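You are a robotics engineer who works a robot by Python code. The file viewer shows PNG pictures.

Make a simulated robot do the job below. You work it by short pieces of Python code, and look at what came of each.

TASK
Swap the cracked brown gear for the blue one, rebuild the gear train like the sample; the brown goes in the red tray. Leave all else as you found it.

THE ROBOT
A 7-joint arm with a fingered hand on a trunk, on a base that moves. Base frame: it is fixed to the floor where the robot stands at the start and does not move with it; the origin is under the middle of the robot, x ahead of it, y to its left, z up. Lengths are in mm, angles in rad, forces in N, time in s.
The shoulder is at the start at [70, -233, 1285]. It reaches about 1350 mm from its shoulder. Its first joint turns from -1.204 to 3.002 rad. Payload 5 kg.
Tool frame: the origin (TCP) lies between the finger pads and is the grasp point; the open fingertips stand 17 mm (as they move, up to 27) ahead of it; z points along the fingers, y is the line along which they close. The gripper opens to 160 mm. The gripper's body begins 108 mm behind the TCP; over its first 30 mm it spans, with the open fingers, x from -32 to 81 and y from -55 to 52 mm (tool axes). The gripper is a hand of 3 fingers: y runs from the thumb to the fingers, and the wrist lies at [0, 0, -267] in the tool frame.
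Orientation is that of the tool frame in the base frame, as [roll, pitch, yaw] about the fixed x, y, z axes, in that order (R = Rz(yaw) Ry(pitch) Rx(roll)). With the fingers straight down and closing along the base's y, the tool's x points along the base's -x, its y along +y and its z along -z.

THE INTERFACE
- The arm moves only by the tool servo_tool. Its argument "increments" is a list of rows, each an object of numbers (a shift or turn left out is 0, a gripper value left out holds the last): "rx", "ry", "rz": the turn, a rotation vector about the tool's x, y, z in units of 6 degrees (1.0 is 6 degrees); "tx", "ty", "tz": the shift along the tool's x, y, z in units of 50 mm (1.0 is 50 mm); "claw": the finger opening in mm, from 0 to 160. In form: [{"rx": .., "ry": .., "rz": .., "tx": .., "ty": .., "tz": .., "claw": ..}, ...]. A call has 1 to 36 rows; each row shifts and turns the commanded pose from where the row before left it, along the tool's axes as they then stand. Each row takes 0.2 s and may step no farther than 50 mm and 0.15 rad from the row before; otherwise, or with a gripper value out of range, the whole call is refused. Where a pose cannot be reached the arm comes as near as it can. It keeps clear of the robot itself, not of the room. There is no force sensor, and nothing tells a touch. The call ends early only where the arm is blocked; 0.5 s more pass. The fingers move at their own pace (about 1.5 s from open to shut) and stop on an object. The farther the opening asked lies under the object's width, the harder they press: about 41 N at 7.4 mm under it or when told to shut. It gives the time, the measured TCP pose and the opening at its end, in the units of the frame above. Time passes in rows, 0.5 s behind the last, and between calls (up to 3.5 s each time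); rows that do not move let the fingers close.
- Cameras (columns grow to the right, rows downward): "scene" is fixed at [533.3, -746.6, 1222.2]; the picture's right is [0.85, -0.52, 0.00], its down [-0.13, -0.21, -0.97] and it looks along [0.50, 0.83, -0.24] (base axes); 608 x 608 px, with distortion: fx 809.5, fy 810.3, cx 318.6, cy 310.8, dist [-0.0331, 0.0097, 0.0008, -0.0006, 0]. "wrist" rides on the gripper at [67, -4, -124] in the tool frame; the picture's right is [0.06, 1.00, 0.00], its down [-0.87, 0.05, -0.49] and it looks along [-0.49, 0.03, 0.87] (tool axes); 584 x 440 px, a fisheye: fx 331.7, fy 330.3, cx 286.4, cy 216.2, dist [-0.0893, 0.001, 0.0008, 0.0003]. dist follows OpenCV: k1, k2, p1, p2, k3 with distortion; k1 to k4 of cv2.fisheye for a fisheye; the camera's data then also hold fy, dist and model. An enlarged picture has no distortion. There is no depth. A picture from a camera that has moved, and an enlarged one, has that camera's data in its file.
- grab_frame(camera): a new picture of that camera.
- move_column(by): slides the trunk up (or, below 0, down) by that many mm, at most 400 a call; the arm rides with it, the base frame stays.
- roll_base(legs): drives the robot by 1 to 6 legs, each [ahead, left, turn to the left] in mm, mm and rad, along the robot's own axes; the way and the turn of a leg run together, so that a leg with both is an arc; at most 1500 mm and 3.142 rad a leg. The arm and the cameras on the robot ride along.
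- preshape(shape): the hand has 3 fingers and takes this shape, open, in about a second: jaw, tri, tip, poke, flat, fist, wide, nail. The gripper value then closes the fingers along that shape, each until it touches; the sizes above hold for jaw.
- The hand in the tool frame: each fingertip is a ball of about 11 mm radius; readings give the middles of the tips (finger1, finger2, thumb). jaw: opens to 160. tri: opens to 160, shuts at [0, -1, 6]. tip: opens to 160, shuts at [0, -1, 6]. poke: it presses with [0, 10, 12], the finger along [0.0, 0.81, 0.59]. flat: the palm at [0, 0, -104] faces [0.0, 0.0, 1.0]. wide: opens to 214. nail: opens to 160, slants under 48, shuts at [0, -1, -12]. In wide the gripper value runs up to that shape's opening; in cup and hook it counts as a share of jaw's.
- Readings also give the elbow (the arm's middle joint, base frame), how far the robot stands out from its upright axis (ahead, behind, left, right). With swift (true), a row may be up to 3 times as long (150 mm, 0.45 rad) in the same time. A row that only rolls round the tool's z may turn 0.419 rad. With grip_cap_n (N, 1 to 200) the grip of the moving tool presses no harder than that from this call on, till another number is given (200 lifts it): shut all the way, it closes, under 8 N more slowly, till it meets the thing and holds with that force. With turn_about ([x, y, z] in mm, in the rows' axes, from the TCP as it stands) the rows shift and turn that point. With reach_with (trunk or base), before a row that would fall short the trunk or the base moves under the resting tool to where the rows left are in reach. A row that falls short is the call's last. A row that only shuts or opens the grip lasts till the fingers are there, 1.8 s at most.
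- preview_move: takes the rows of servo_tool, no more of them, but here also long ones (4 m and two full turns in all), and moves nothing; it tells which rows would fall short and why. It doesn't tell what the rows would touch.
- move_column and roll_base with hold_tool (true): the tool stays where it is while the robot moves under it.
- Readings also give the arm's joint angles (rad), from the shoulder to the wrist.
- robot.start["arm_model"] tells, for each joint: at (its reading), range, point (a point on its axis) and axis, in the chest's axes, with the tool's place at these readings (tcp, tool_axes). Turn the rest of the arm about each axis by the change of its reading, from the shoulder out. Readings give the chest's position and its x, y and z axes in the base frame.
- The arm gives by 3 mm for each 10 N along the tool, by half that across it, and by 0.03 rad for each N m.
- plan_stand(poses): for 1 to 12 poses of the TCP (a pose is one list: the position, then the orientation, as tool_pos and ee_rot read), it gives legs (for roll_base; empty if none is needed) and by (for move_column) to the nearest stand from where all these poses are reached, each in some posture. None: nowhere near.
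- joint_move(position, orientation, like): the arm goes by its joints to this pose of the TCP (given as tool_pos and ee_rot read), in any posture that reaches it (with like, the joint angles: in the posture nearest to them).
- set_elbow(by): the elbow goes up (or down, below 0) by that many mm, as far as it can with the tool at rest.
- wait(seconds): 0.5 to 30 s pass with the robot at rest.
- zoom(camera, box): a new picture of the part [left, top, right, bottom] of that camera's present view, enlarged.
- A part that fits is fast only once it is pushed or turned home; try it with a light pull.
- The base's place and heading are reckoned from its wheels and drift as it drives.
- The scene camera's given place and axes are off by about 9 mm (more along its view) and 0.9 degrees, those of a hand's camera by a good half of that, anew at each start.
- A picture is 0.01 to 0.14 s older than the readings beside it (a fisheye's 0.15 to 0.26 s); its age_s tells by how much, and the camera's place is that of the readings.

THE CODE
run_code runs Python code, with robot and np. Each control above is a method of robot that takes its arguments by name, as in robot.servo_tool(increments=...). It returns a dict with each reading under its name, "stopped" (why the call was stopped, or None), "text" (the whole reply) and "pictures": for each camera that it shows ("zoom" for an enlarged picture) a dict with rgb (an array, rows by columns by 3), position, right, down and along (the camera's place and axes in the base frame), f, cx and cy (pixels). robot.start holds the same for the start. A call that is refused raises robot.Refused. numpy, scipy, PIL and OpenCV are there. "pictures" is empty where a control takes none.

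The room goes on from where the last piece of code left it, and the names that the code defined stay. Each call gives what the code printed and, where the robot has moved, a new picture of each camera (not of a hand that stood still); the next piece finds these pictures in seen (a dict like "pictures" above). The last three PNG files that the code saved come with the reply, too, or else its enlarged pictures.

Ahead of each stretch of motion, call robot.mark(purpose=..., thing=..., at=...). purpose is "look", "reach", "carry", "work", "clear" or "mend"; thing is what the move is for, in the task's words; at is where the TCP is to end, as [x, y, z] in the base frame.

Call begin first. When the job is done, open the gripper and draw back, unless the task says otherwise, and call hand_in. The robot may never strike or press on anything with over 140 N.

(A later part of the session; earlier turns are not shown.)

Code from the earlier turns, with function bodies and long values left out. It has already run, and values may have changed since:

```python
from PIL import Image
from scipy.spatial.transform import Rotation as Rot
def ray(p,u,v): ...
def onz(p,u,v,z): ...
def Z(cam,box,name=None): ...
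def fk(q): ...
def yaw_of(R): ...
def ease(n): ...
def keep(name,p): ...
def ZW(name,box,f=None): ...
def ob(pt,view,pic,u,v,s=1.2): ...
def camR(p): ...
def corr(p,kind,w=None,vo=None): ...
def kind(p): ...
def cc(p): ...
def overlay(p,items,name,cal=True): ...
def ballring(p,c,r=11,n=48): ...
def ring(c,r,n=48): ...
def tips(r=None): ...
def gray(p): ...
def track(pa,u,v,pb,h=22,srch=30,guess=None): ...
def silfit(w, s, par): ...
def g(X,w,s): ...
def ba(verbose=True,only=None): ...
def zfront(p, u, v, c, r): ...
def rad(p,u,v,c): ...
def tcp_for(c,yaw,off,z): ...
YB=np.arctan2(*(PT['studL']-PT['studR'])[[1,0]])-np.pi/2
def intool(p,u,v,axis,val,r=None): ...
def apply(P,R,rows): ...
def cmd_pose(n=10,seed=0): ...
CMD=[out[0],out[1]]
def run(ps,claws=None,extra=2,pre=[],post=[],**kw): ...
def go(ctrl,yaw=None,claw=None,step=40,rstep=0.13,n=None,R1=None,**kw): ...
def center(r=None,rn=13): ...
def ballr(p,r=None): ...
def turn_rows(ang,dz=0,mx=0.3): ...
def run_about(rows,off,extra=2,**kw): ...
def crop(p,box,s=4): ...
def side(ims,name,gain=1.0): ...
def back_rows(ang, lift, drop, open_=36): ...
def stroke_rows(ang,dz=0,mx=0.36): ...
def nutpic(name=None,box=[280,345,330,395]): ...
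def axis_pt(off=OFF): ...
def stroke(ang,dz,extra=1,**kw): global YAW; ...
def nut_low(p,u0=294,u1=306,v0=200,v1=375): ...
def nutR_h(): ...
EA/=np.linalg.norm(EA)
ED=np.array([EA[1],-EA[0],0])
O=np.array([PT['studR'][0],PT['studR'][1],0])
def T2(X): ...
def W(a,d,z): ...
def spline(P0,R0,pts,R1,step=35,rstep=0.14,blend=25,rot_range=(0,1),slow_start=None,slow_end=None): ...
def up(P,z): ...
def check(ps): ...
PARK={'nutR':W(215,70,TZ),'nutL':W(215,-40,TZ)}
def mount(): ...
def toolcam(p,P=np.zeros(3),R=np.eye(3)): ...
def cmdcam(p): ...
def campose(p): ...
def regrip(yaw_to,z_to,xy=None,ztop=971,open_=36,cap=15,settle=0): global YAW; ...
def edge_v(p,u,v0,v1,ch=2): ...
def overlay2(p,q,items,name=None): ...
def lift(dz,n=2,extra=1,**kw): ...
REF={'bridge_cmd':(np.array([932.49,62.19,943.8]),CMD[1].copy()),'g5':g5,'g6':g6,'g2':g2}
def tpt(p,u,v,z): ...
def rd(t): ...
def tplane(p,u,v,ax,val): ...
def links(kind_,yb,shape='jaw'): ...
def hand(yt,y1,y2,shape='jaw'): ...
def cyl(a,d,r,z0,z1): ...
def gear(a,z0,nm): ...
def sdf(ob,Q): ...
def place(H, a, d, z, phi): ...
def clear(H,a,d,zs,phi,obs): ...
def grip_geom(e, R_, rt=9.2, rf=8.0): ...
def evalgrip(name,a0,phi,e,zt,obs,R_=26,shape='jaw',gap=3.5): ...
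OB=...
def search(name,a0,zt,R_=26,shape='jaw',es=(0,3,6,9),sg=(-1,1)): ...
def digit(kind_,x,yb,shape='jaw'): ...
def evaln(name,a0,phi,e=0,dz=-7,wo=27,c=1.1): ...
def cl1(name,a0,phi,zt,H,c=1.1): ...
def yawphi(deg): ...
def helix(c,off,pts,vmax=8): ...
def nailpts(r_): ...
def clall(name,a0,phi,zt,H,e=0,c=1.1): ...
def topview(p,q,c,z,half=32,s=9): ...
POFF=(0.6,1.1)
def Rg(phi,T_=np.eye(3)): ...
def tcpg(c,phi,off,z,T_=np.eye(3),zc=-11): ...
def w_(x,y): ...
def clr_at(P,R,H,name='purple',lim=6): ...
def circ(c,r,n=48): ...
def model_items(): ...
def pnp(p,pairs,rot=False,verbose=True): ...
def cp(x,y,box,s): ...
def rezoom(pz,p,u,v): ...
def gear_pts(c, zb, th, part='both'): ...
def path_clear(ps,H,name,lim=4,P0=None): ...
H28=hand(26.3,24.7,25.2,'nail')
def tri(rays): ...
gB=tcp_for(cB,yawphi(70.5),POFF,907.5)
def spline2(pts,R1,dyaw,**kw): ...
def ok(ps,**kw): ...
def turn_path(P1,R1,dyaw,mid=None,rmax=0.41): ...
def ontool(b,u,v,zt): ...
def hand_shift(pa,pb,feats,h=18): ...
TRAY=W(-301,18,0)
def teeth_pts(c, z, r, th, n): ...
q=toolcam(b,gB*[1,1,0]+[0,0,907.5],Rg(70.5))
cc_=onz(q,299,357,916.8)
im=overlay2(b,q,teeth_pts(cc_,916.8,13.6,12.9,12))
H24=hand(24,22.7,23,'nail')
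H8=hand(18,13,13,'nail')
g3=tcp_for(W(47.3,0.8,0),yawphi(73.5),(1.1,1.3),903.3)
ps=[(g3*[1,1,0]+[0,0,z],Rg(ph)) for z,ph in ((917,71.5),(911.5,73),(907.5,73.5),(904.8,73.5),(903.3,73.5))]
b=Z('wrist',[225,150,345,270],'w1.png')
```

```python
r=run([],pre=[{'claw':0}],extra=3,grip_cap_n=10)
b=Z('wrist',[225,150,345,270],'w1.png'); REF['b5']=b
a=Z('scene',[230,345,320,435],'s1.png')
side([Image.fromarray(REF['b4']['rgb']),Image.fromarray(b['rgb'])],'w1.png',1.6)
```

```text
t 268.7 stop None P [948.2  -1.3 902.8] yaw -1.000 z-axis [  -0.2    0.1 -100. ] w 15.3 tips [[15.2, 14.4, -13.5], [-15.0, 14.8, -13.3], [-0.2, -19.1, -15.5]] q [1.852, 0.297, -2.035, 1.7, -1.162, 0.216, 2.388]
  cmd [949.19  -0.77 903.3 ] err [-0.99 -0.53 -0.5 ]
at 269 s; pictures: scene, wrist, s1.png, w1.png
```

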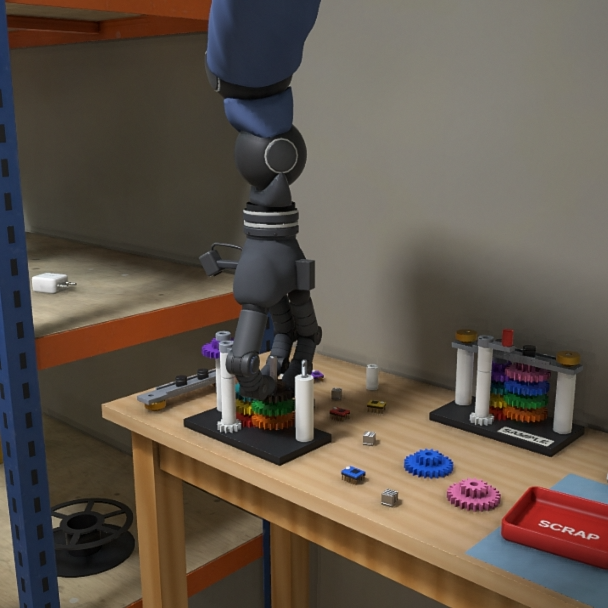

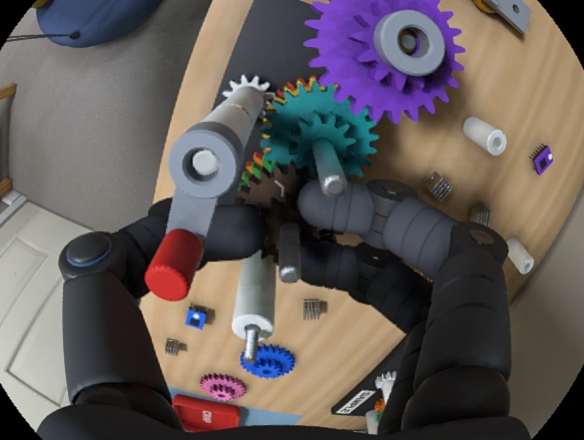

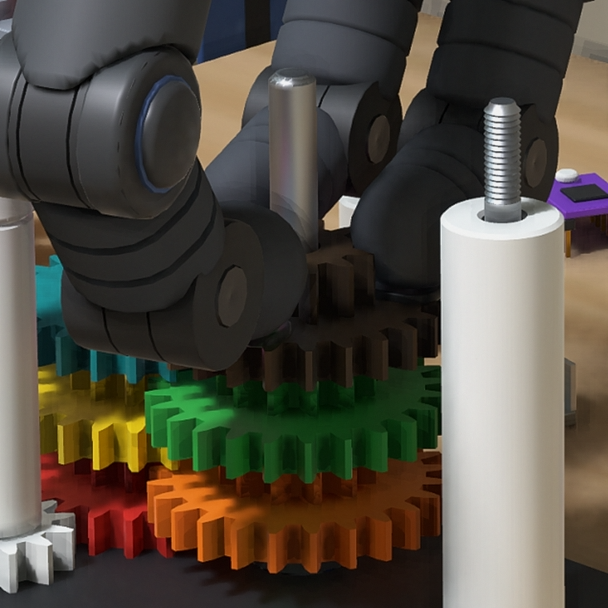

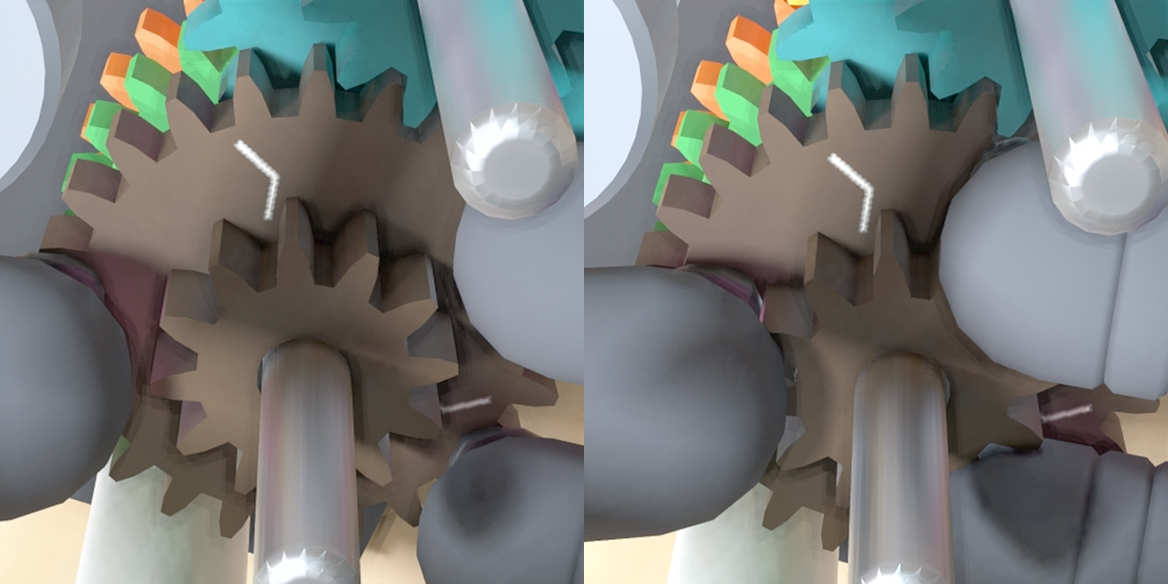

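```python
robot.mark(purpose='carry',thing='cracked brown gear',at=[float(TRAY[0]),float(TRAY[1]),862.0])
g4=g3+np.array([-0.5,-0.3,0])
ps=[(g4*[1,1,0]+[0,0,z],Rg(ph)) for z,ph in ((905,73.5),(907.5,73.3),(910.5,73),(914,72.5),(918,71),(921,70))]
r=run(ps,extra=2)
b=Z('wrist',[225,150,345,270],'w1.png'); REF['b6']=b
a=Z('scene',[230,345,320,435],'s1.png')
```

```text
t 270.5 stop None P [947.2  -1.1 921.7] yaw -0.947 z-axis [  -0.2    0.1 -100. ] w 9.3 tips [[15.7, 15.6, -12.5], [-15.1, 13.3, -12.0], [-0.3, -17.2, -12.3]] q [1.874, 0.302, -2.026, 1.709, -1.173, 0.236, 2.334]
  cmd [948.69  -1.07 921.  ] err [-1.49 -0.03  0.7 ]
at 271 s; pictures: scene, wrist, w1.png, s1.png
```

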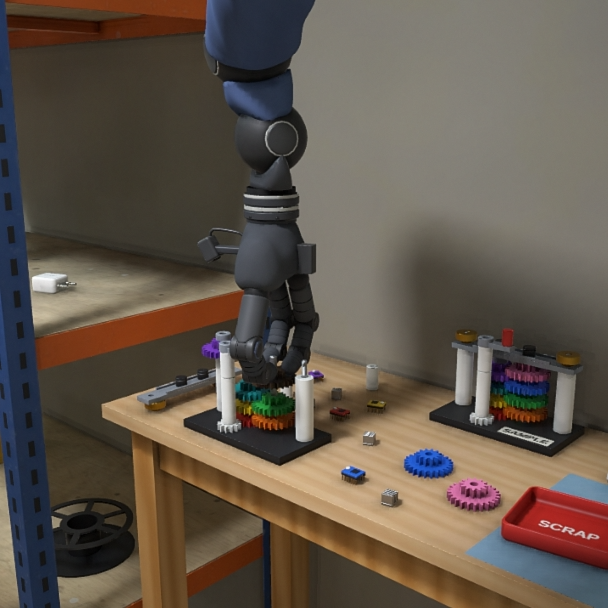

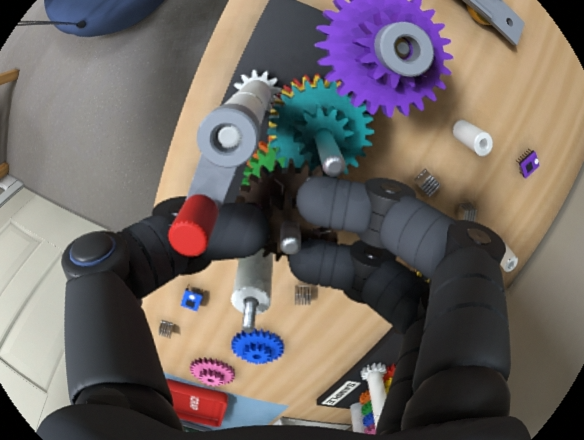

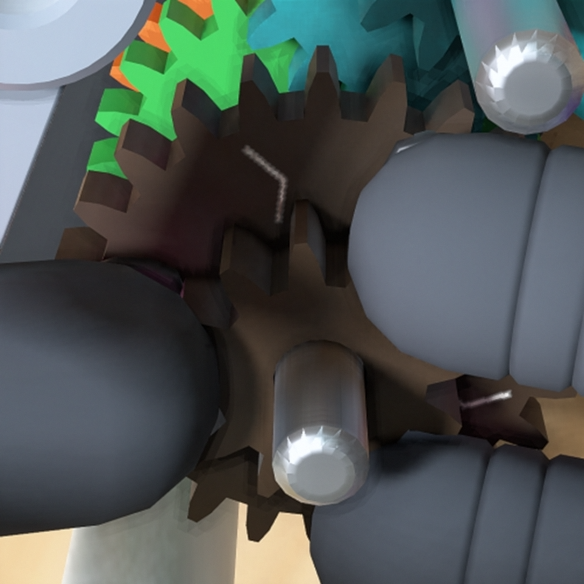

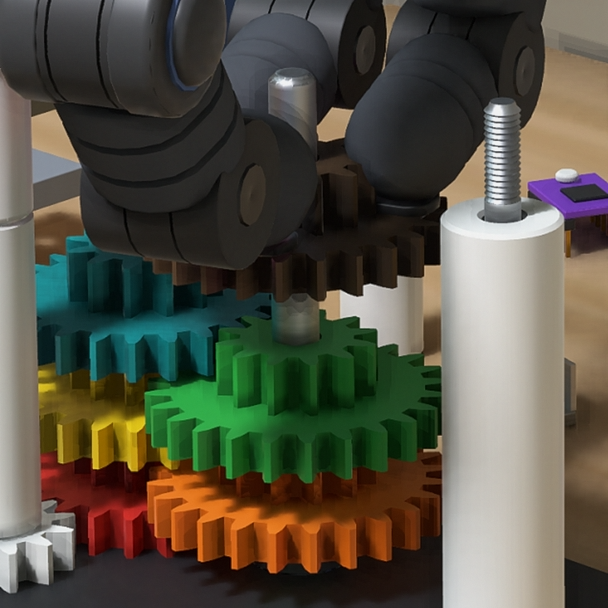

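```python
a=Z('scene',[488,470,608,590]); REF['tray_s']=a
cs=[(-261,-29),(-248,50),(-340,66),(-354,-13)]
def poly(cs,z,n=25): return np.vstack([[W(*(np.array(cs[i])*(1-s)+np.array(cs[(i+1)%4])*s),z) for s in np.linspace(0,1,n)] for i in range(4)])
overlay2(a,cc(a),[poly(cs,872)],'s1.png')
a2=Z('scene',[399,432,459,492],'s2.png'); REF['blue_s']=a2
b=Z('wrist',[130,320,330,440],'w1.png')
```

```text
at 271 s; pictures: s1.png, s2.png, w1.png
```

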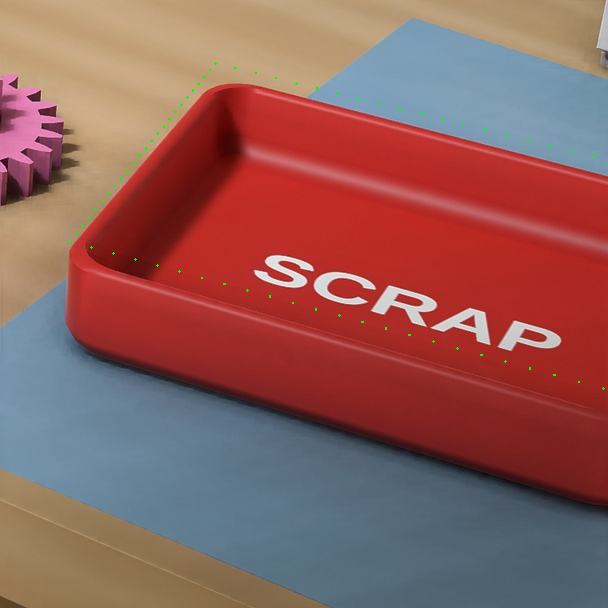

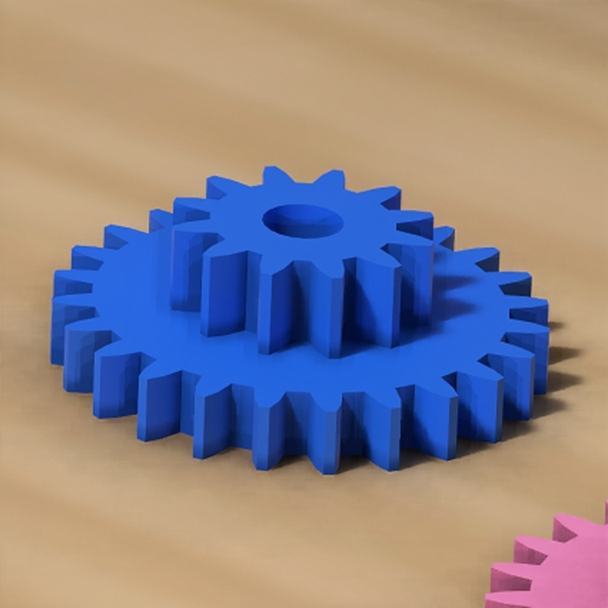

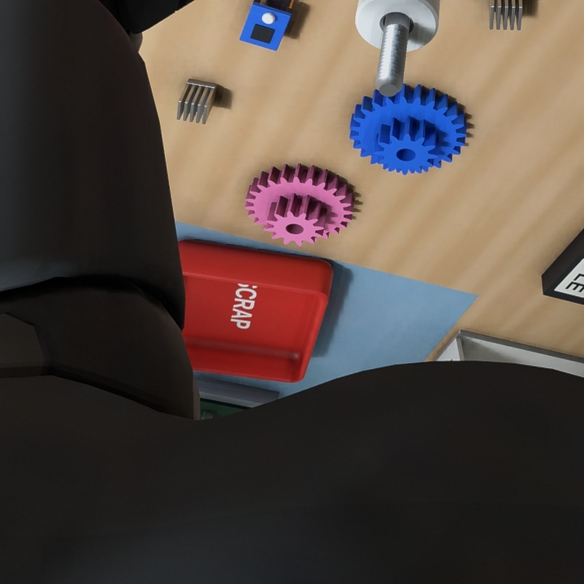

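```python
a=REF['tray_s']; qa=cc(a); qb=cc(b)
X,res=tri([ray(qa,408,304),ray(qb,242,300)]); print('text',T2(X),res)
for z in (853,855,857): print(z,T2(onz(qa,408,304,z)),T2(onz(qa,258,272,z)),T2(onz(qa,545,347,z)))
# front wall bottom edge on the mat and top edge
for z in (852,853.5):
    print('front bottom',z,T2(onz(qa,100,357,z)),T2(onz(qa,580,498,z)))
for z in (868,870,872):
    print('rim',z,'front',T2(onz(qa,110,272,z)),T2(onz(qa,590,410,z)),'back',T2(onz(qa,270,88,z)),T2(onz(qa,600,177,z)),'left',T2(onz(qa,82,235,z)),T2(onz(qa,205,97,z)))
    print('   wrist back',T2(onz(qb,331,275,z)),T2(onz(qb,307,372,z)),'left',T2(onz(qb,200,241,z)),T2(onz(qb,320,259,z)),'right',T2(onz(qb,200,372,z)),T2(onz(qb,290,381,z)))
```

```text
text [-302.81   16.58  854.82] [1.5353123629606071, 1.5353123629603387]
853 [-301.17   22.54  853.  ] [-275.89   15.03  853.  ] [-325.52   24.74  853.  ]
855 [-302.57   19.15  855.  ] [-277.43   11.69  855.  ] [-326.79   21.34  855.  ]
857 [-303.97   15.76  857.  ] [-278.97    8.34  857.  ] [-328.07   17.94  857.  ]
front bottom 852 [-268.06  -28.62  852.  ] [-348.72  -15.32  852.  ]
front bottom 853.5 [-269.24  -30.95  853.5 ] [-349.58  -17.71  853.5 ]
rim 868 front [-268.16  -27.24  868.  ] [-348.68  -14.78  868.  ] back [-257.06   54.95  868.  ] [-318.2   62.8  868. ] left [-258.11  -18.98  868.  ] [-249.55   43.34  868.  ]
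   wrist back [-231.15   46.73  868.  ] [-331.32   64.95  868.  ] left [-229.17  -18.71  868.  ] [-220.04   37.58  868.  ] right [-356.72    9.7   868.  ] [-345.68   59.2   868.  ]
rim 870 front [-269.81  -30.5   870.  ] [-349.87  -18.1   870.  ] back [-258.77   51.24  870.  ] [-319.57   59.05  870.  ] left [-259.82  -22.28  870.  ] [-251.29   39.69  870.  ]
   wrist back [-227.37   45.9   870.  ] [-326.44   63.92  870.  ] left [-225.41  -18.83  870.  ] [-216.38   36.85  870.  ] right [-351.57    9.27  870.  ] [-340.65   58.23  870.  ]
rim 872 front [-271.45  -33.75  872.  ] [-351.07  -21.43  872.  ] back [-260.48   47.53  872.  ] [-320.93   55.29  872.  ] left [-261.52  -25.58  872.  ] [-253.04   36.05  872.  ]
   wrist back [-223.59   45.07  872.  ] [-321.57   62.89  872.  ] left [-221.65  -18.95  872.  ] [-212.72   36.12  872.  ] right [-346.42    8.84  872.  ] [-335.62   57.27  872.  ]
at 271 s; pictures: none, as the robot has not moved
```

```python
TC=np.array([-302.6,17.5]); ta=np.radians(171.2); tu=np.array([np.cos(ta),np.sin(ta)]); tv=np.array([-tu[1],tu[0]])
def tray_clear(P,R,H_):
    Q=np.array([T2(P+R@h[:3]) for h in H_]); u=(Q[:,:2]-TC)@tu; v=(Q[:,:2]-TC)@tv
    q=np.c_[abs(u)-(48-8),abs(v)-(41-8)]; d=np.linalg.norm(np.maximum(q,0),axis=1)+np.minimum(q.max(1),0)-8
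    dr=np.maximum(abs(d)-2,0); dz=np.maximum(Q[:,2]-870.5,0); return float((np.hypot(dr,dz)-H_[:,3]).min())
H9=hand(17.2,15.6,13.3,'nail'); best=[]
for ph in (30,40,50,60,67,80,100,115,130):
    bb=None
    for du in np.arange(-14,15,2):
        for dv in np.arange(-6,7,2):
            c=TC+du*tu+dv*tv; P=tcp_for(W(c[0],c[1],0),yawphi(ph),POFF,860.5)
            m=min(tray_clear(P,Rg(ph),H9),tray_clear(P,Rg(ph),H28))
            if bb is None or m>bb[0]: bb=(round(m,1),du,dv,np.round(c,1))
    print(ph,bb)
a2=REF['blue_s']; q=cc(a2); cb=onz(q,303,220,867.9); print(T2(cb),cb)
def tipang(q,c,z,uvs,per):
    out=[]
    for u,v in uvs:
        X=onz(q,u,v,z); out.append((round(np.degrees(np.arctan2(X[1]-c[1],X[0]-c[0]))%per,1),round(float(np.hypot(*(X-c)[:2])),1)))
    return out
print(tipang(q,cb,867.9,[(206,256),(265,274),(337,276),(397,265),(433,243),(172,230),(270,167),(340,170)],30))
print(tipang(q,cb,858.5,[(142,379),(200,396),(263,405),(329,409),(394,407),(452,396),(98,358)],15))
```

```text
30 (-1.1, np.int64(0), np.int64(2), array([-302.9,   15.5]))
40 (-2.7, np.int64(12), np.int64(2), array([-314.8,   17.4]))
50 (-3.8, np.int64(14), np.int64(0), array([-316.4,   19.6]))
60 (-4.3, np.int64(14), np.int64(0), array([-316.4,   19.6]))
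67 (-4.3, np.int64(14), np.int64(-2), array([-316.1,   21.6]))
80 (-3.8, np.int64(-14), np.int64(-4), array([-288.2,   19.3]))
100 (-4.0, np.int64(-14), np.int64(-2), array([-288.5,   17.3]))
115 (-3.5, np.int64(-14), np.int64(0), array([-288.8,   15.4]))
130 (-1.4, np.int64(-2), np.int64(2), array([-300.9,   15.2]))
[-133.5    46.47  867.9 ] [1043.53 -160.3   867.9 ]
[(np.float64(5.7), 14.1), (np.float64(4.3), 14.1), (np.float64(4.9), 13.5), (np.float64(4.9), 13.5), (np.float64(4.0), 13.8), (np.float64(7.7), 14.0), (np.float64(5.3), 13.2), (np.float64(3.6), 13.5)]
[(np.float64(11.5), 25.4), (np.float64(11.6), 25.0), (np.float64(11.5), 24.4), (np.float64(12.0), 24.4), (np.float64(12.5), 24.7), (np.float64(13.1), 24.8), (np.float64(12.5), 25.7)]
at 271 s; pictures: none, as the robot has not moved
```

```python
for ph in (15,20,25,30):
    P=tcp_for(W(-302.9,15.5,0),yawphi(ph),POFF,862); print(ph,round(tray_clear(P,Rg(ph),H9),1),round(tray_clear(P,Rg(ph),H28),1))
phT=25
gT=tcp_for(W(-302.9,15.5,0),yawphi(phT),POFF,864.5)
p0=CMD[0].copy()
ps0=[(p0*[1,1,0]+[0,0,z],Rg(ph)) for z,ph in ((924,68.5),(930,67),(938,66),(946,66),(954,66))]
ps1=spline(ps0[-1][0],ps0[-1][1],[p0*[1,1,0]+[0,0,974],W(-60,4,976),gT*[1,1,0]+[0,0,925],gT],Rg(phT),step=24,rstep=0.1,blend=[10,40,35],rot_range=(0.18,0.85),slow_start=(6,8),slow_end=(8,6))
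ps=ps0+ps1
print(np.round([list(T2(p[0]))+[np.degrees(YB-yaw_of(p[1]))%360] for p in ps],1))
print(path_clear(ps,H9,'brown2',8)); 
robot.mark(purpose='carry',thing='cracked brown gear',at=[float(x) for x in gT])
if ok(ps):
    r=run(ps,extra=3)
    b=Z('wrist',[170,110,410,350],'w1.png'); REF['b7']=b
    a=Z('scene',[488,450,608,570],'s1.png')
```

```text
15 1.7 -0.5
20 1.7 -0.3
25 1.7 0.1
30 1.1 0.1
[[  45.7   -0.7  924.    68.5]
 [  45.7   -0.7  930.    67. ]
 [  45.7   -0.7  938.    66. ]
 [  45.7   -0.7  946.    66. ]
 [  45.7   -0.7  954.    66. ]
 [  45.7   -0.7  961.4   66. ]
 [  39.3   -0.4  973.7   66. ]
 [  16.2    0.6  974.6   66. ]
 [  -7.2    1.7  975.    66. ]
 [ -30.6    2.7  975.3   64.6]
 [ -53.9    3.8  974.3   62. ]
 [ -77.2    4.8  971.7   58.7]
 [-100.2    5.9  967.6   55.1]
 [-123.1    7.   962.8   51.1]
 [-145.9    8.1  958.    46.9]
 [-168.8    9.2  953.3   42.6]
 [-191.7   10.2  948.5   38.5]
 [-214.6   11.3  943.7   34.6]
 [-237.5   12.4  938.9   31. ]
 [-260.4   13.5  934.1   28. ]
 [-282.8   14.6  927.9   25.7]
 [-299.5   15.4  912.1   25. ]
 [-304.1   15.6  890.7   25. ]
 [-304.2   15.6  876.4   25. ]
 [-304.2   15.6  869.6   25. ]
 [-304.2   15.6  864.5   25. ]]
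{'arm': (4.0, 41, 1, 927.0), 'shA': (5.1, 72, 2, 934.0), 'shB': (2.8, 0, 0, 921.8), 'knob': (6.0, 41, 2, 932.0)}
26 every row is in reach
t 276.5 stop None P [1061.2 -332.5  865.1] yaw -0.157 z-axis [   0.1   -0.1 -100. ] w 8.2 tips [[15.3, 12.5, -11.7], [-15.5, 11.8, -13.1], [-0.2, -16.9, -14.7]] q [1.826, 0.632, -2.159, 1.447, -1.162, 0.246, 0.967]
  cmd [1060.96 -332.84  864.5 ] err [0.24 0.34 0.6 ]
at 277 s; pictures: scene, wrist, w1.png, s1.png
```

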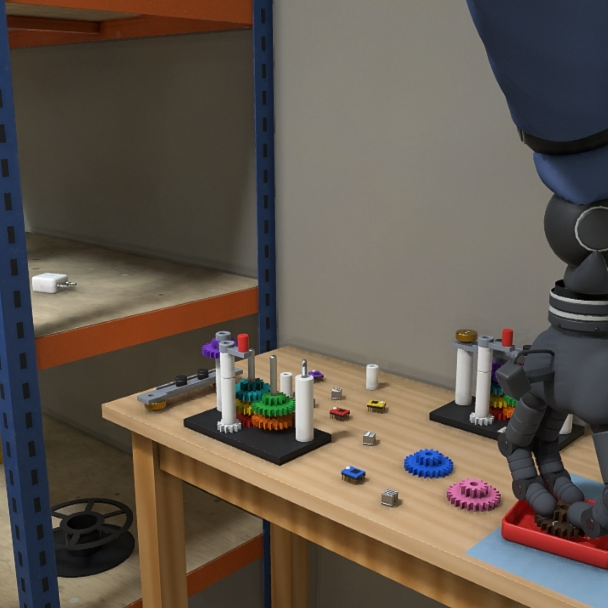

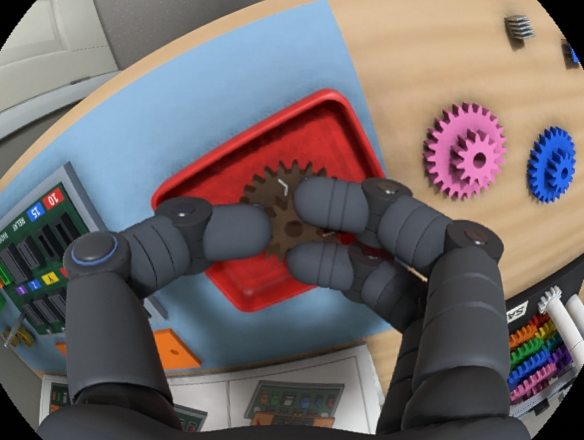

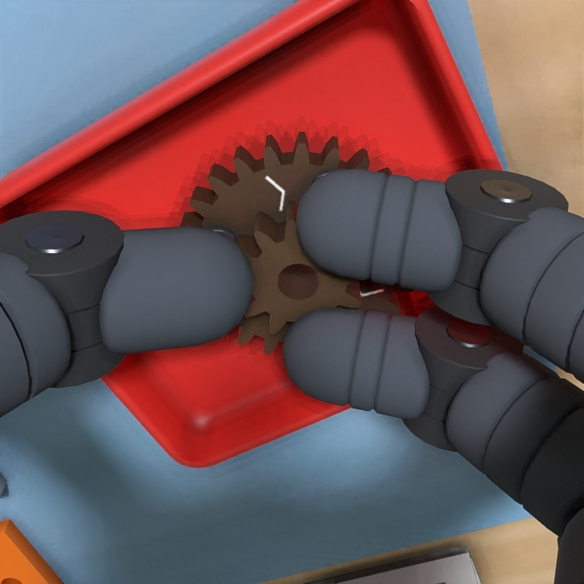

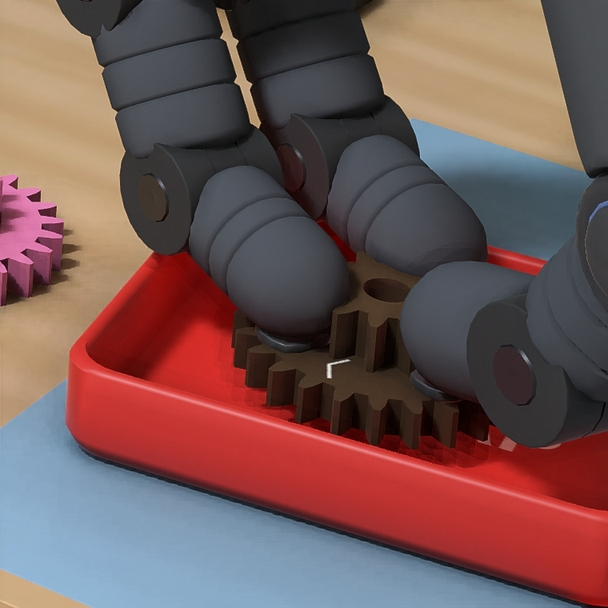

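```python
r=run([(gT*[1,1,0]+[0,0,862.0],CMD[1])],extra=1)
robot.mark(purpose='clear',thing='cracked brown gear',at=[float(gT[0]),float(gT[1]),890.0])
r=run([],pre=[{'claw':27}],extra=0)
phBl=46
gBl=tcp_for(PARK['blue'],yawphi(phBl),(0.6,1.1),872)
robot.mark(purpose='reach',thing='blue gear',at=[float(gBl[0]),float(gBl[1]),855.0])
p0=CMD[0].copy()
ps=spline(CMD[0],CMD[1],[p0*[1,1,0]+[0,0,902],gBl*[1,1,0]+[0,0,902],gBl],Rg(phBl),step=35,rstep=0.12,blend=[20,24],rot_range=(0.12,0.85),slow_start=(6,8),slow_end=(4,8))
print(np.round([list(T2(p[0])) for p in ps],1))
if ok(ps):
    r=run(ps,claws=[None,None,None,29]+[None]*(len(ps)-4),extra=3)
    b=Z('wrist',[225,130,345,250],'w1.png'); REF['bl1']=b
    a=Z('scene',[488,470,608,590],'s1.png')
```

```text
t 277.4 stop None P [1060.7 -331.1  861.9] yaw -0.157 z-axis [   0.1   -0.1 -100. ] w 8.2 tips [[15.3, 12.5, -11.7], [-15.5, 11.8, -13.1], [-0.2, -16.9, -14.7]] q [1.822, 0.632, -2.159, 1.445, -1.161, 0.244, 0.967]
  cmd [1060.96 -332.84  862.  ] err [-0.26  1.74 -0.1 ]
t 278.9 stop None P [1060.6 -331.2  862.3] yaw -0.157 z-axis [   0.1   -0.1 -100. ] w 32.4 tips [[14.6, 28.1, -11.8], [-15.0, 29.0, -12.0], [-0.4, -25.7, -13.0]] q [1.822, 0.632, -2.159, 1.445, -1.161, 0.244, 0.965]
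  cmd [1060.96 -332.84  862.  ] err [-0.36  1.64  0.3 ]
[[-304.2   15.6  869.3]
 [-304.1   15.6  884.3]
 [-288.2   18.7  901.8]
 [-255.    25.   902. ]
 [-221.7   31.5  902. ]
 [-188.4   37.9  902. ]
 [-158.    43.7  902. ]
 [-139.4   47.3  891.9]
 [-136.4   47.9  878.3]
 [-136.4   47.9  872. ]]
10 every row is in reach
t 282.0 stop None P [1046.  -161.5  872.2] yaw -0.524 z-axis [  -0.5    0.1 -100. ] w 28.2 tips [[14.6, 24.3, -12.0], [-14.9, 23.8, -11.2], [-0.1, -27.8, -12.8]] q [1.77, 0.468, -2.021, 1.491, -1.227, 0.202, 1.545]
  cmd [1045.72 -162.73  872.  ] err [0.28 1.23 0.2 ]
at 282 s; pictures: scene, wrist, w1.png, s1.png
```

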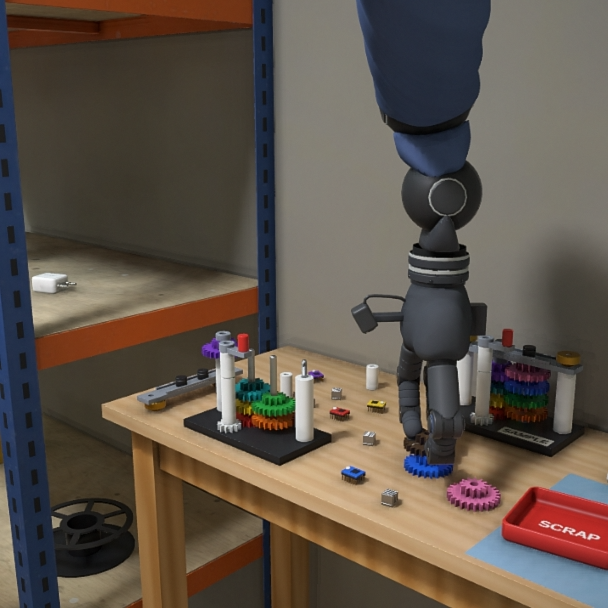

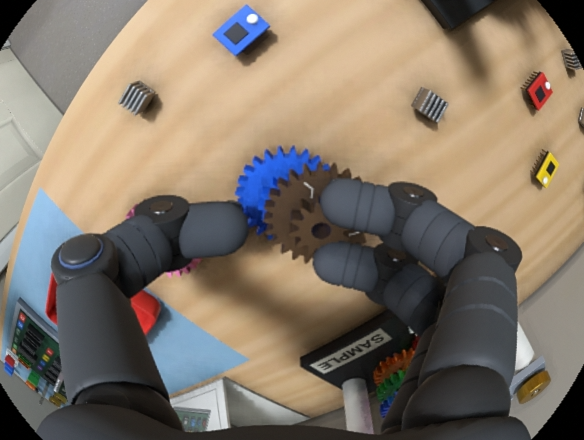

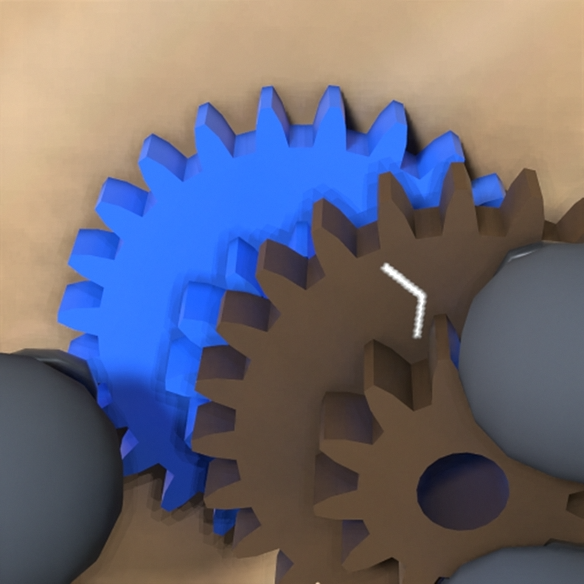

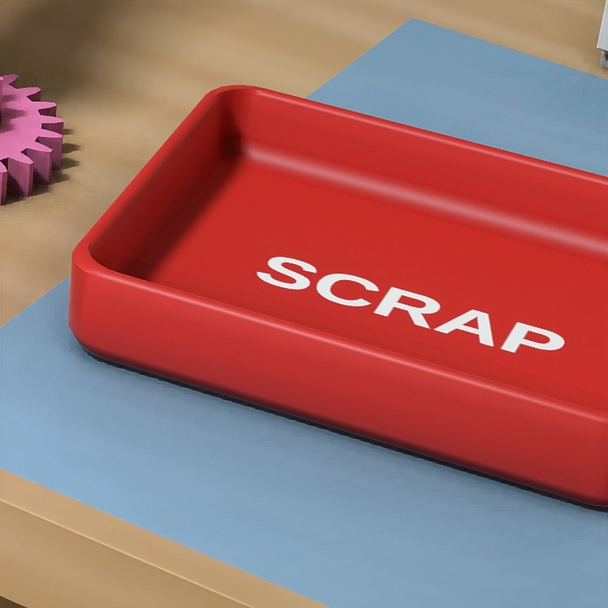

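```python
a=Z('scene',[389,405,469,485],'s1.png')
side([Image.fromarray(a['rgb'])],'s1.png',1.6)
b=Z('wrist',[255,150,395,290],'w1.png'); REF['bl2']=b
side([Image.fromarray(b['rgb'])],'w1.png',1.4)
print(ontool(REF['bl1'],463,491,-11.7), ontool(REF['b7'],298,282,-11.7))
```

```text
[  0.81  15.29 -11.7 ] [  0.67   3.68 -11.7 ]
at 282 s; pictures: s1.png, w1.png
```

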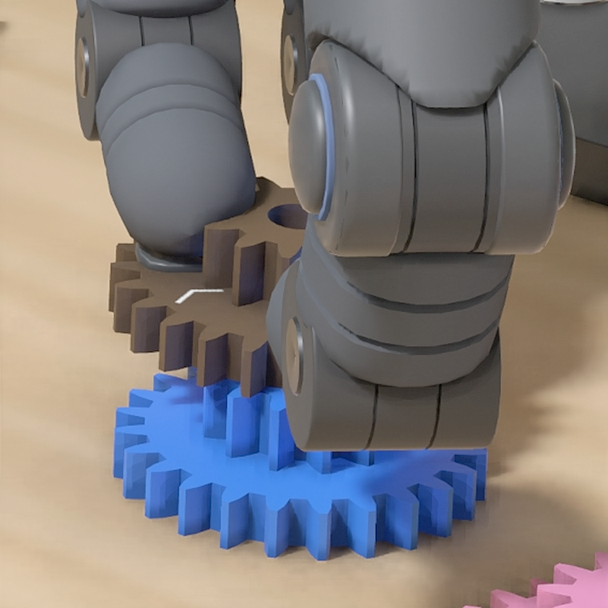

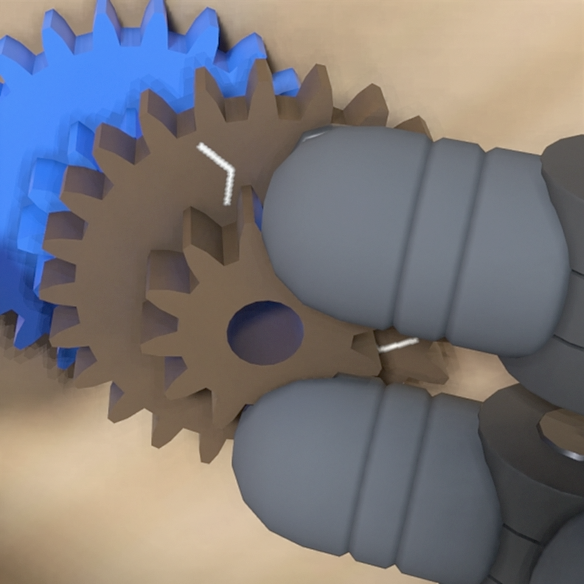

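```python
H20=hand(22,21,21,'nail')
def tray_clear_v(P,R,H_):
    Q=P+H_[:,:3]@R.T; D=Q-O; Q=np.c_[D@EA,D@ED,Q[:,2]]; u=(Q[:,:2]-TC)@tu; v=(Q[:,:2]-TC)@tv
    q=np.c_[abs(u)-(48-8),abs(v)-(41-8)]; d=np.linalg.norm(np.maximum(q,0),axis=1)+np.minimum(q.max(1),0)-8
    dr=np.maximum(abs(d)-2,0); dz=np.maximum(Q[:,2]-870.0,0); return float((np.hypot(dr,dz)-H_[:,3]).min())
for ph in (-10,0,10,15,20,25,30,35,40):
    bb=None
    for tx in (-3,0,3):
      T_=Rot.from_euler('x',tx,degrees=True).as_matrix(); R=Rg(ph,T_)
      for du in np.arange(-10,11,2):
        for dv in np.arange(-6,7,2):
            c=TC+du*tu+dv*tv; P=W(c[0],c[1],0); zt=(R@np.array([0,-19,-1.8]))[2]; P[2]=855.3+6.6-0.5-zt
            m=min(tray_clear_v(P,R,H9),tray_clear_v(P,R,H20))
            if bb is None or m>bb[0]: bb=(round(m,1),tx,int(du),int(dv),round(P[2],1))
    print(ph,bb)
```

```text
-10 (-0.6, -3, -10, 6, np.float64(860.6))
0 (-0.7, -3, -8, -6, np.float64(860.6))
10 (-0.9, -3, -8, -6, np.float64(860.6))
15 (-1.0, -3, -8, 6, np.float64(860.6))
20 (-0.2, -3, -6, 2, np.float64(860.6))
25 (0.0, -3, -6, -2, np.float64(860.6))
30 (-0.9, -3, -2, -4, np.float64(860.6))
35 (-1.0, -3, -8, -2, np.float64(860.6))
40 (-1.9, 0, 10, 2, np.float64(859.6))
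at 282 s; pictures: none, as the robot has not moved
```

```python
TX3=Rot.from_euler('x',-3,degrees=True).as_matrix()
gS=W(-192,95,858.5)
robot.mark(purpose='mend',thing='cracked brown gear',at=[float(gS[0]),float(gS[1]),853.0])
p0=CMD[0].copy()
ps=spline(CMD[0],CMD[1],[p0*[1,1,0]+[0,0,890],gS*[1,1,0]+[0,0,890],gS],Rg(10,TX3),step=20,rstep=0.12,blend=[12,18],rot_range=(0.1,0.85),slow_start=(4,6),slow_end=(6,5))
print(np.round([list(T2(p[0])) for p in ps],1))
if ok(ps):
    r=run(ps,claws=[None,None,9]+[None]*(len(ps)-3),extra=3,grip_cap_n=5)
    b=Z('wrist',[225,150,345,270],'w1.png'); REF['m1']=b
    a=Z('scene',[465,415,565,515],'s1.png')
```

```text
[[-136.4   47.9  877.8]
 [-140.9   51.7  888.9]
 [-152.6   61.6  890. ]
 [-162.1   69.7  890. ]
 [-171.1   77.3  890. ]
 [-180.7   85.4  889.8]
 [-190.4   93.7  882.1]
 [-192.    95.   869. ]
 [-192.    95.   862.8]
 [-192.    95.   858.5]]
10 every row is in reach
t 285.1 stop None P [1106.  -201.8  857.4] yaw 0.106 z-axis [ -0.7   5.2 -99.9] w 8.1 tips [[15.2, 13.7, -12.1], [-15.3, 13.1, -11.8], [-0.4, -18.1, -13.1]] q [1.78, 0.442, -2.14, 1.312, -1.112, 0.333, 0.789]
  cmd [1106.32 -203.12  858.5 ] err [-0.32  1.32 -1.1 ]
at 285 s; pictures: scene, wrist, w1.png, s1.png
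```

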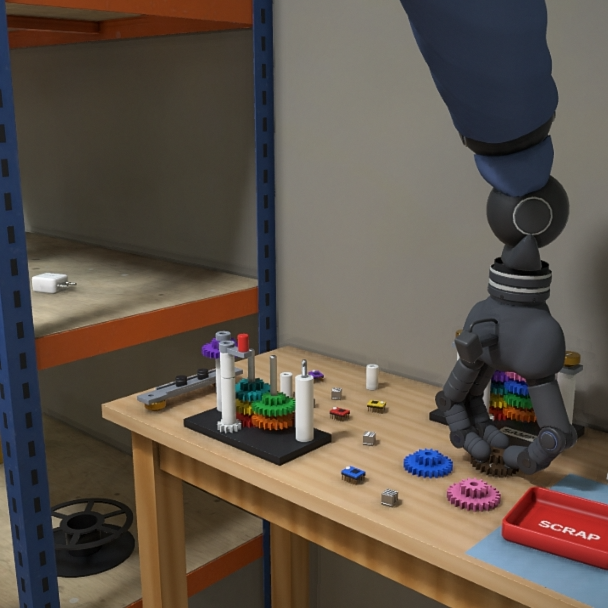

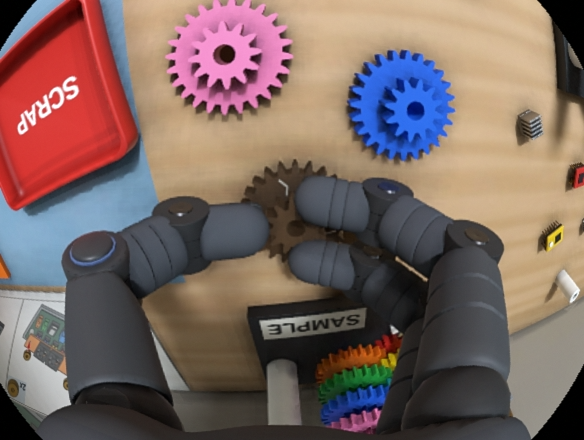

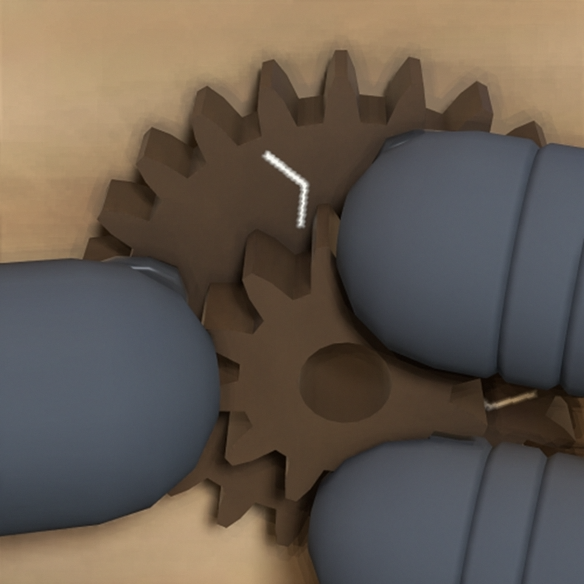

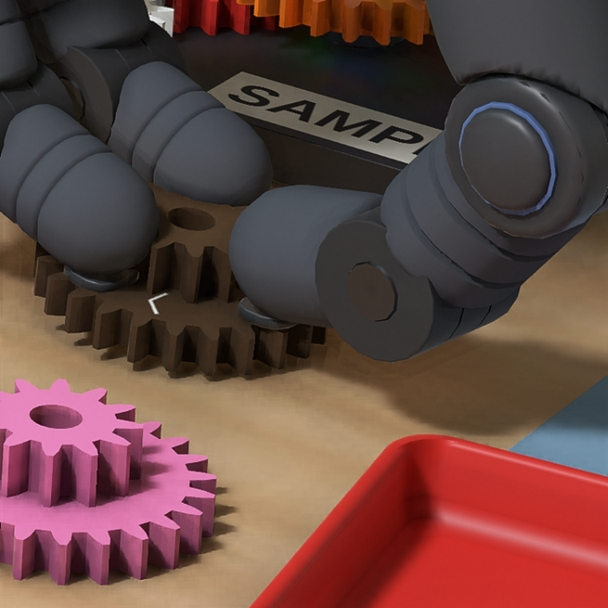

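```python
r=run([(gS*[1,1,0]+[0,0,z],CMD[1]) for z in (856,853.8,852.5)],extra=1)
r=run([],pre=[{'claw':14},{'claw':19},{'claw':24}],extra=1,grip_cap_n=20)
b=Z('wrist',[225,150,345,270],'w1.png'); REF['m2']=b
a=Z('scene',[455,405,555,505],'s1.png')
```

```text
t 286.0 stop None P [1107.9 -201.9  855.1] yaw 0.107 z-axis [ -0.6   4.9 -99.9] w 9.6 tips [[15.2, 13.7, -12.1], [-15.3, 13.1, -11.8], [-0.5, -17.8, -14.1]] q [1.775, 0.436, -2.14, 1.306, -1.11, 0.33, 0.787]
  cmd [1106.32 -203.12  852.5 ] err [1.58 1.22 2.6 ]
t 288.1 stop None P [1107.6 -202.9  855.1] yaw 0.109 z-axis [ -0.7   5.4 -99.9] w 28.1 tips [[15.6, 26.2, -10.7], [-14.6, 26.2, -11.6], [-0.5, -24.1, -12.8]] q [1.773, 0.44, -2.14, 1.304, -1.108, 0.333, 0.784]
  cmd [1106.32 -203.12  852.5 ] err [1.28 0.22 2.6 ]
at 288 s; pictures: scene, wrist, w1.png, s1.png
```

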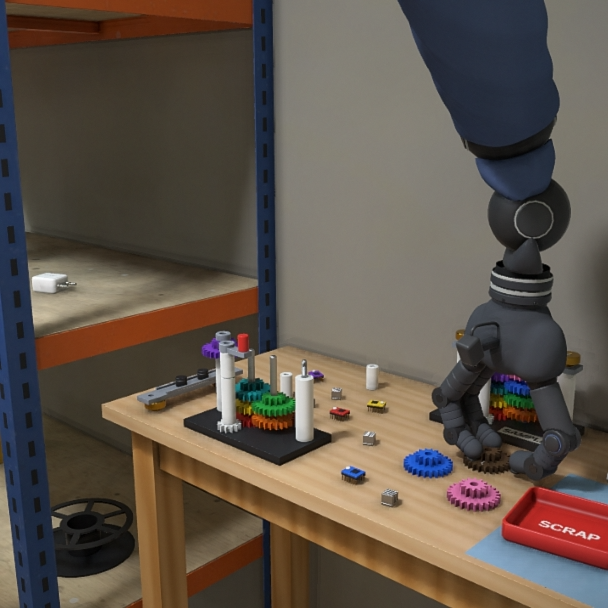

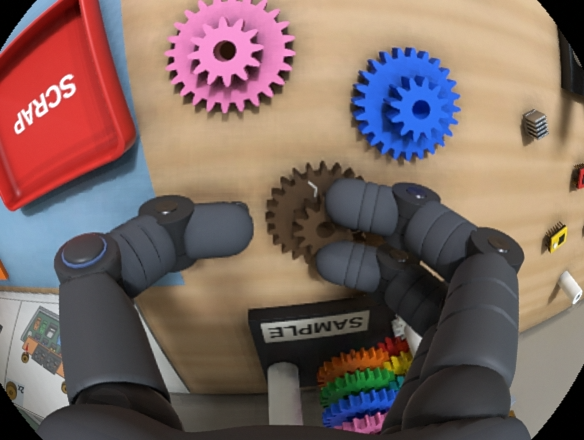

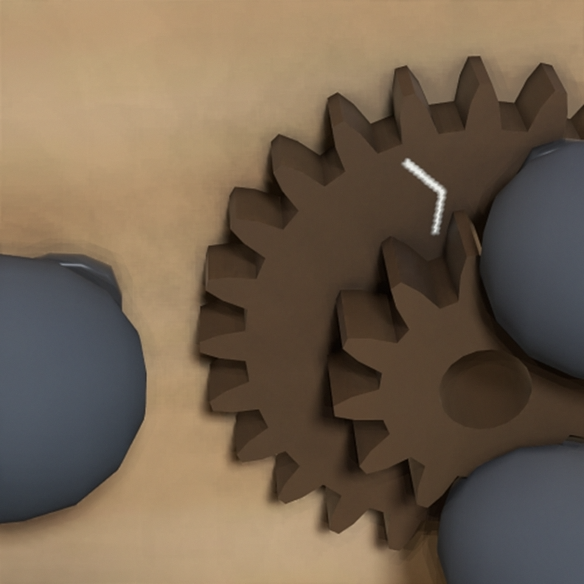

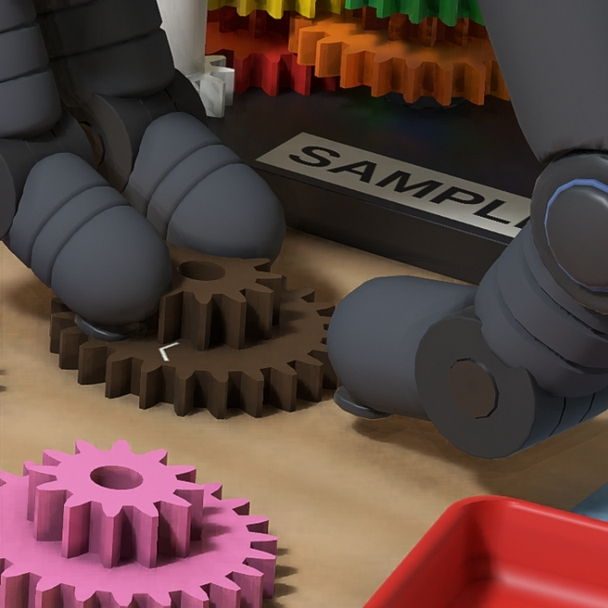

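```python
b=REF['m2']; q=cmdcam(b); q['position']=q['position']+[0,0,2.6]
Xg=onz(q,486,389,867.8); gt=CMD[1].T@(Xg-[0,0,16]-(CMD[0]+[0,0,2.6])); print('gear bottom centre in tool',gt)
OB['post']=dict(OB['brown2'])
for k in ('postR','studR'): OB['post'].pop(k)
phR=55; Rr=Rg(phR,TX3)
sR=np.array([962.1,-44.7,0])
gR=sR+[0,0,956]-Rr@gt; print(gR)
Hq=hand(24.1,26.2,26.2,'nail')
for d in (0,17): print(clr_at(gR+[0,0,-22]+Rr@[0,d,0],Rr,Hq,'post',12))
robot.mark(purpose='mend',thing='cracked brown gear',at=[float(gR[0]),float(gR[1]),float(gR[2]-22)])
p0=CMD[0].copy()
ps=spline(CMD[0],CMD[1],[p0*[1,1,0]+[0,0,915],gR+(p0-gR)*[0.45,0.45,0]+[0,0,22],gR+[0,0,18],gR],Rr,step=30,rstep=0.12,blend=[30,30,14],rot_range=(0.1,0.85),slow_start=(6,7),slow_end=(4,5))
print(np.round([list(T2(p[0])) for p in ps],1)); print(path_clear(ps,Hq,'brown2',10))
if ok(ps):
    r=run(ps,extra=3)
    b=Z('wrist',[255,150,375,270],'w1.png'); REF['m3']=b
    a=Z('scene',[265,320,345,400],'s1.png'); REF['m3s']=a
```

```text
gear bottom centre in tool [ 1.36 16.27  4.16]
[952.79 -58.35 959.3 ]
{'shB': (10.6, 99)}
{'shB': (11.4, 72)}
[[-192.    95.   858.9]
 [-192.    95.   871.9]
 [-191.2   94.5  895.9]
 [-179.8   87.8  921. ]
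 [-159.2   75.6  936.8]
 [-138.9   63.5  950.3]
 [-119.3   51.9  963.3]
 [ -98.2   39.4  975. ]
 [ -73.9   25.   980.1]
 [ -49.1   10.3  979.2]
 [ -26.7   -2.9  978.1]
 [ -12.7  -11.3  972.8]
 [ -10.5  -12.6  963.7]
 [ -10.5  -12.6  959.3]]
{}
14 every row is in reach
t 291.7 stop None P [954.2 -59.2 958.8] yaw -0.678 z-axis [  3.7   4.3 -99.8] w 24.7 tips [[14.6, 23.3, -11.5], [-15.4, 23.2, -12.2], [-0.5, -24.1, -12.8]] q [1.883, 0.445, -1.953, 1.777, -1.227, 0.197, 2.002]
  cmd [952.79 -58.35 959.3 ] err [ 1.41 -0.85 -0.5 ]
at 292 s; pictures: scene, wrist, w1.png, s1.png
```

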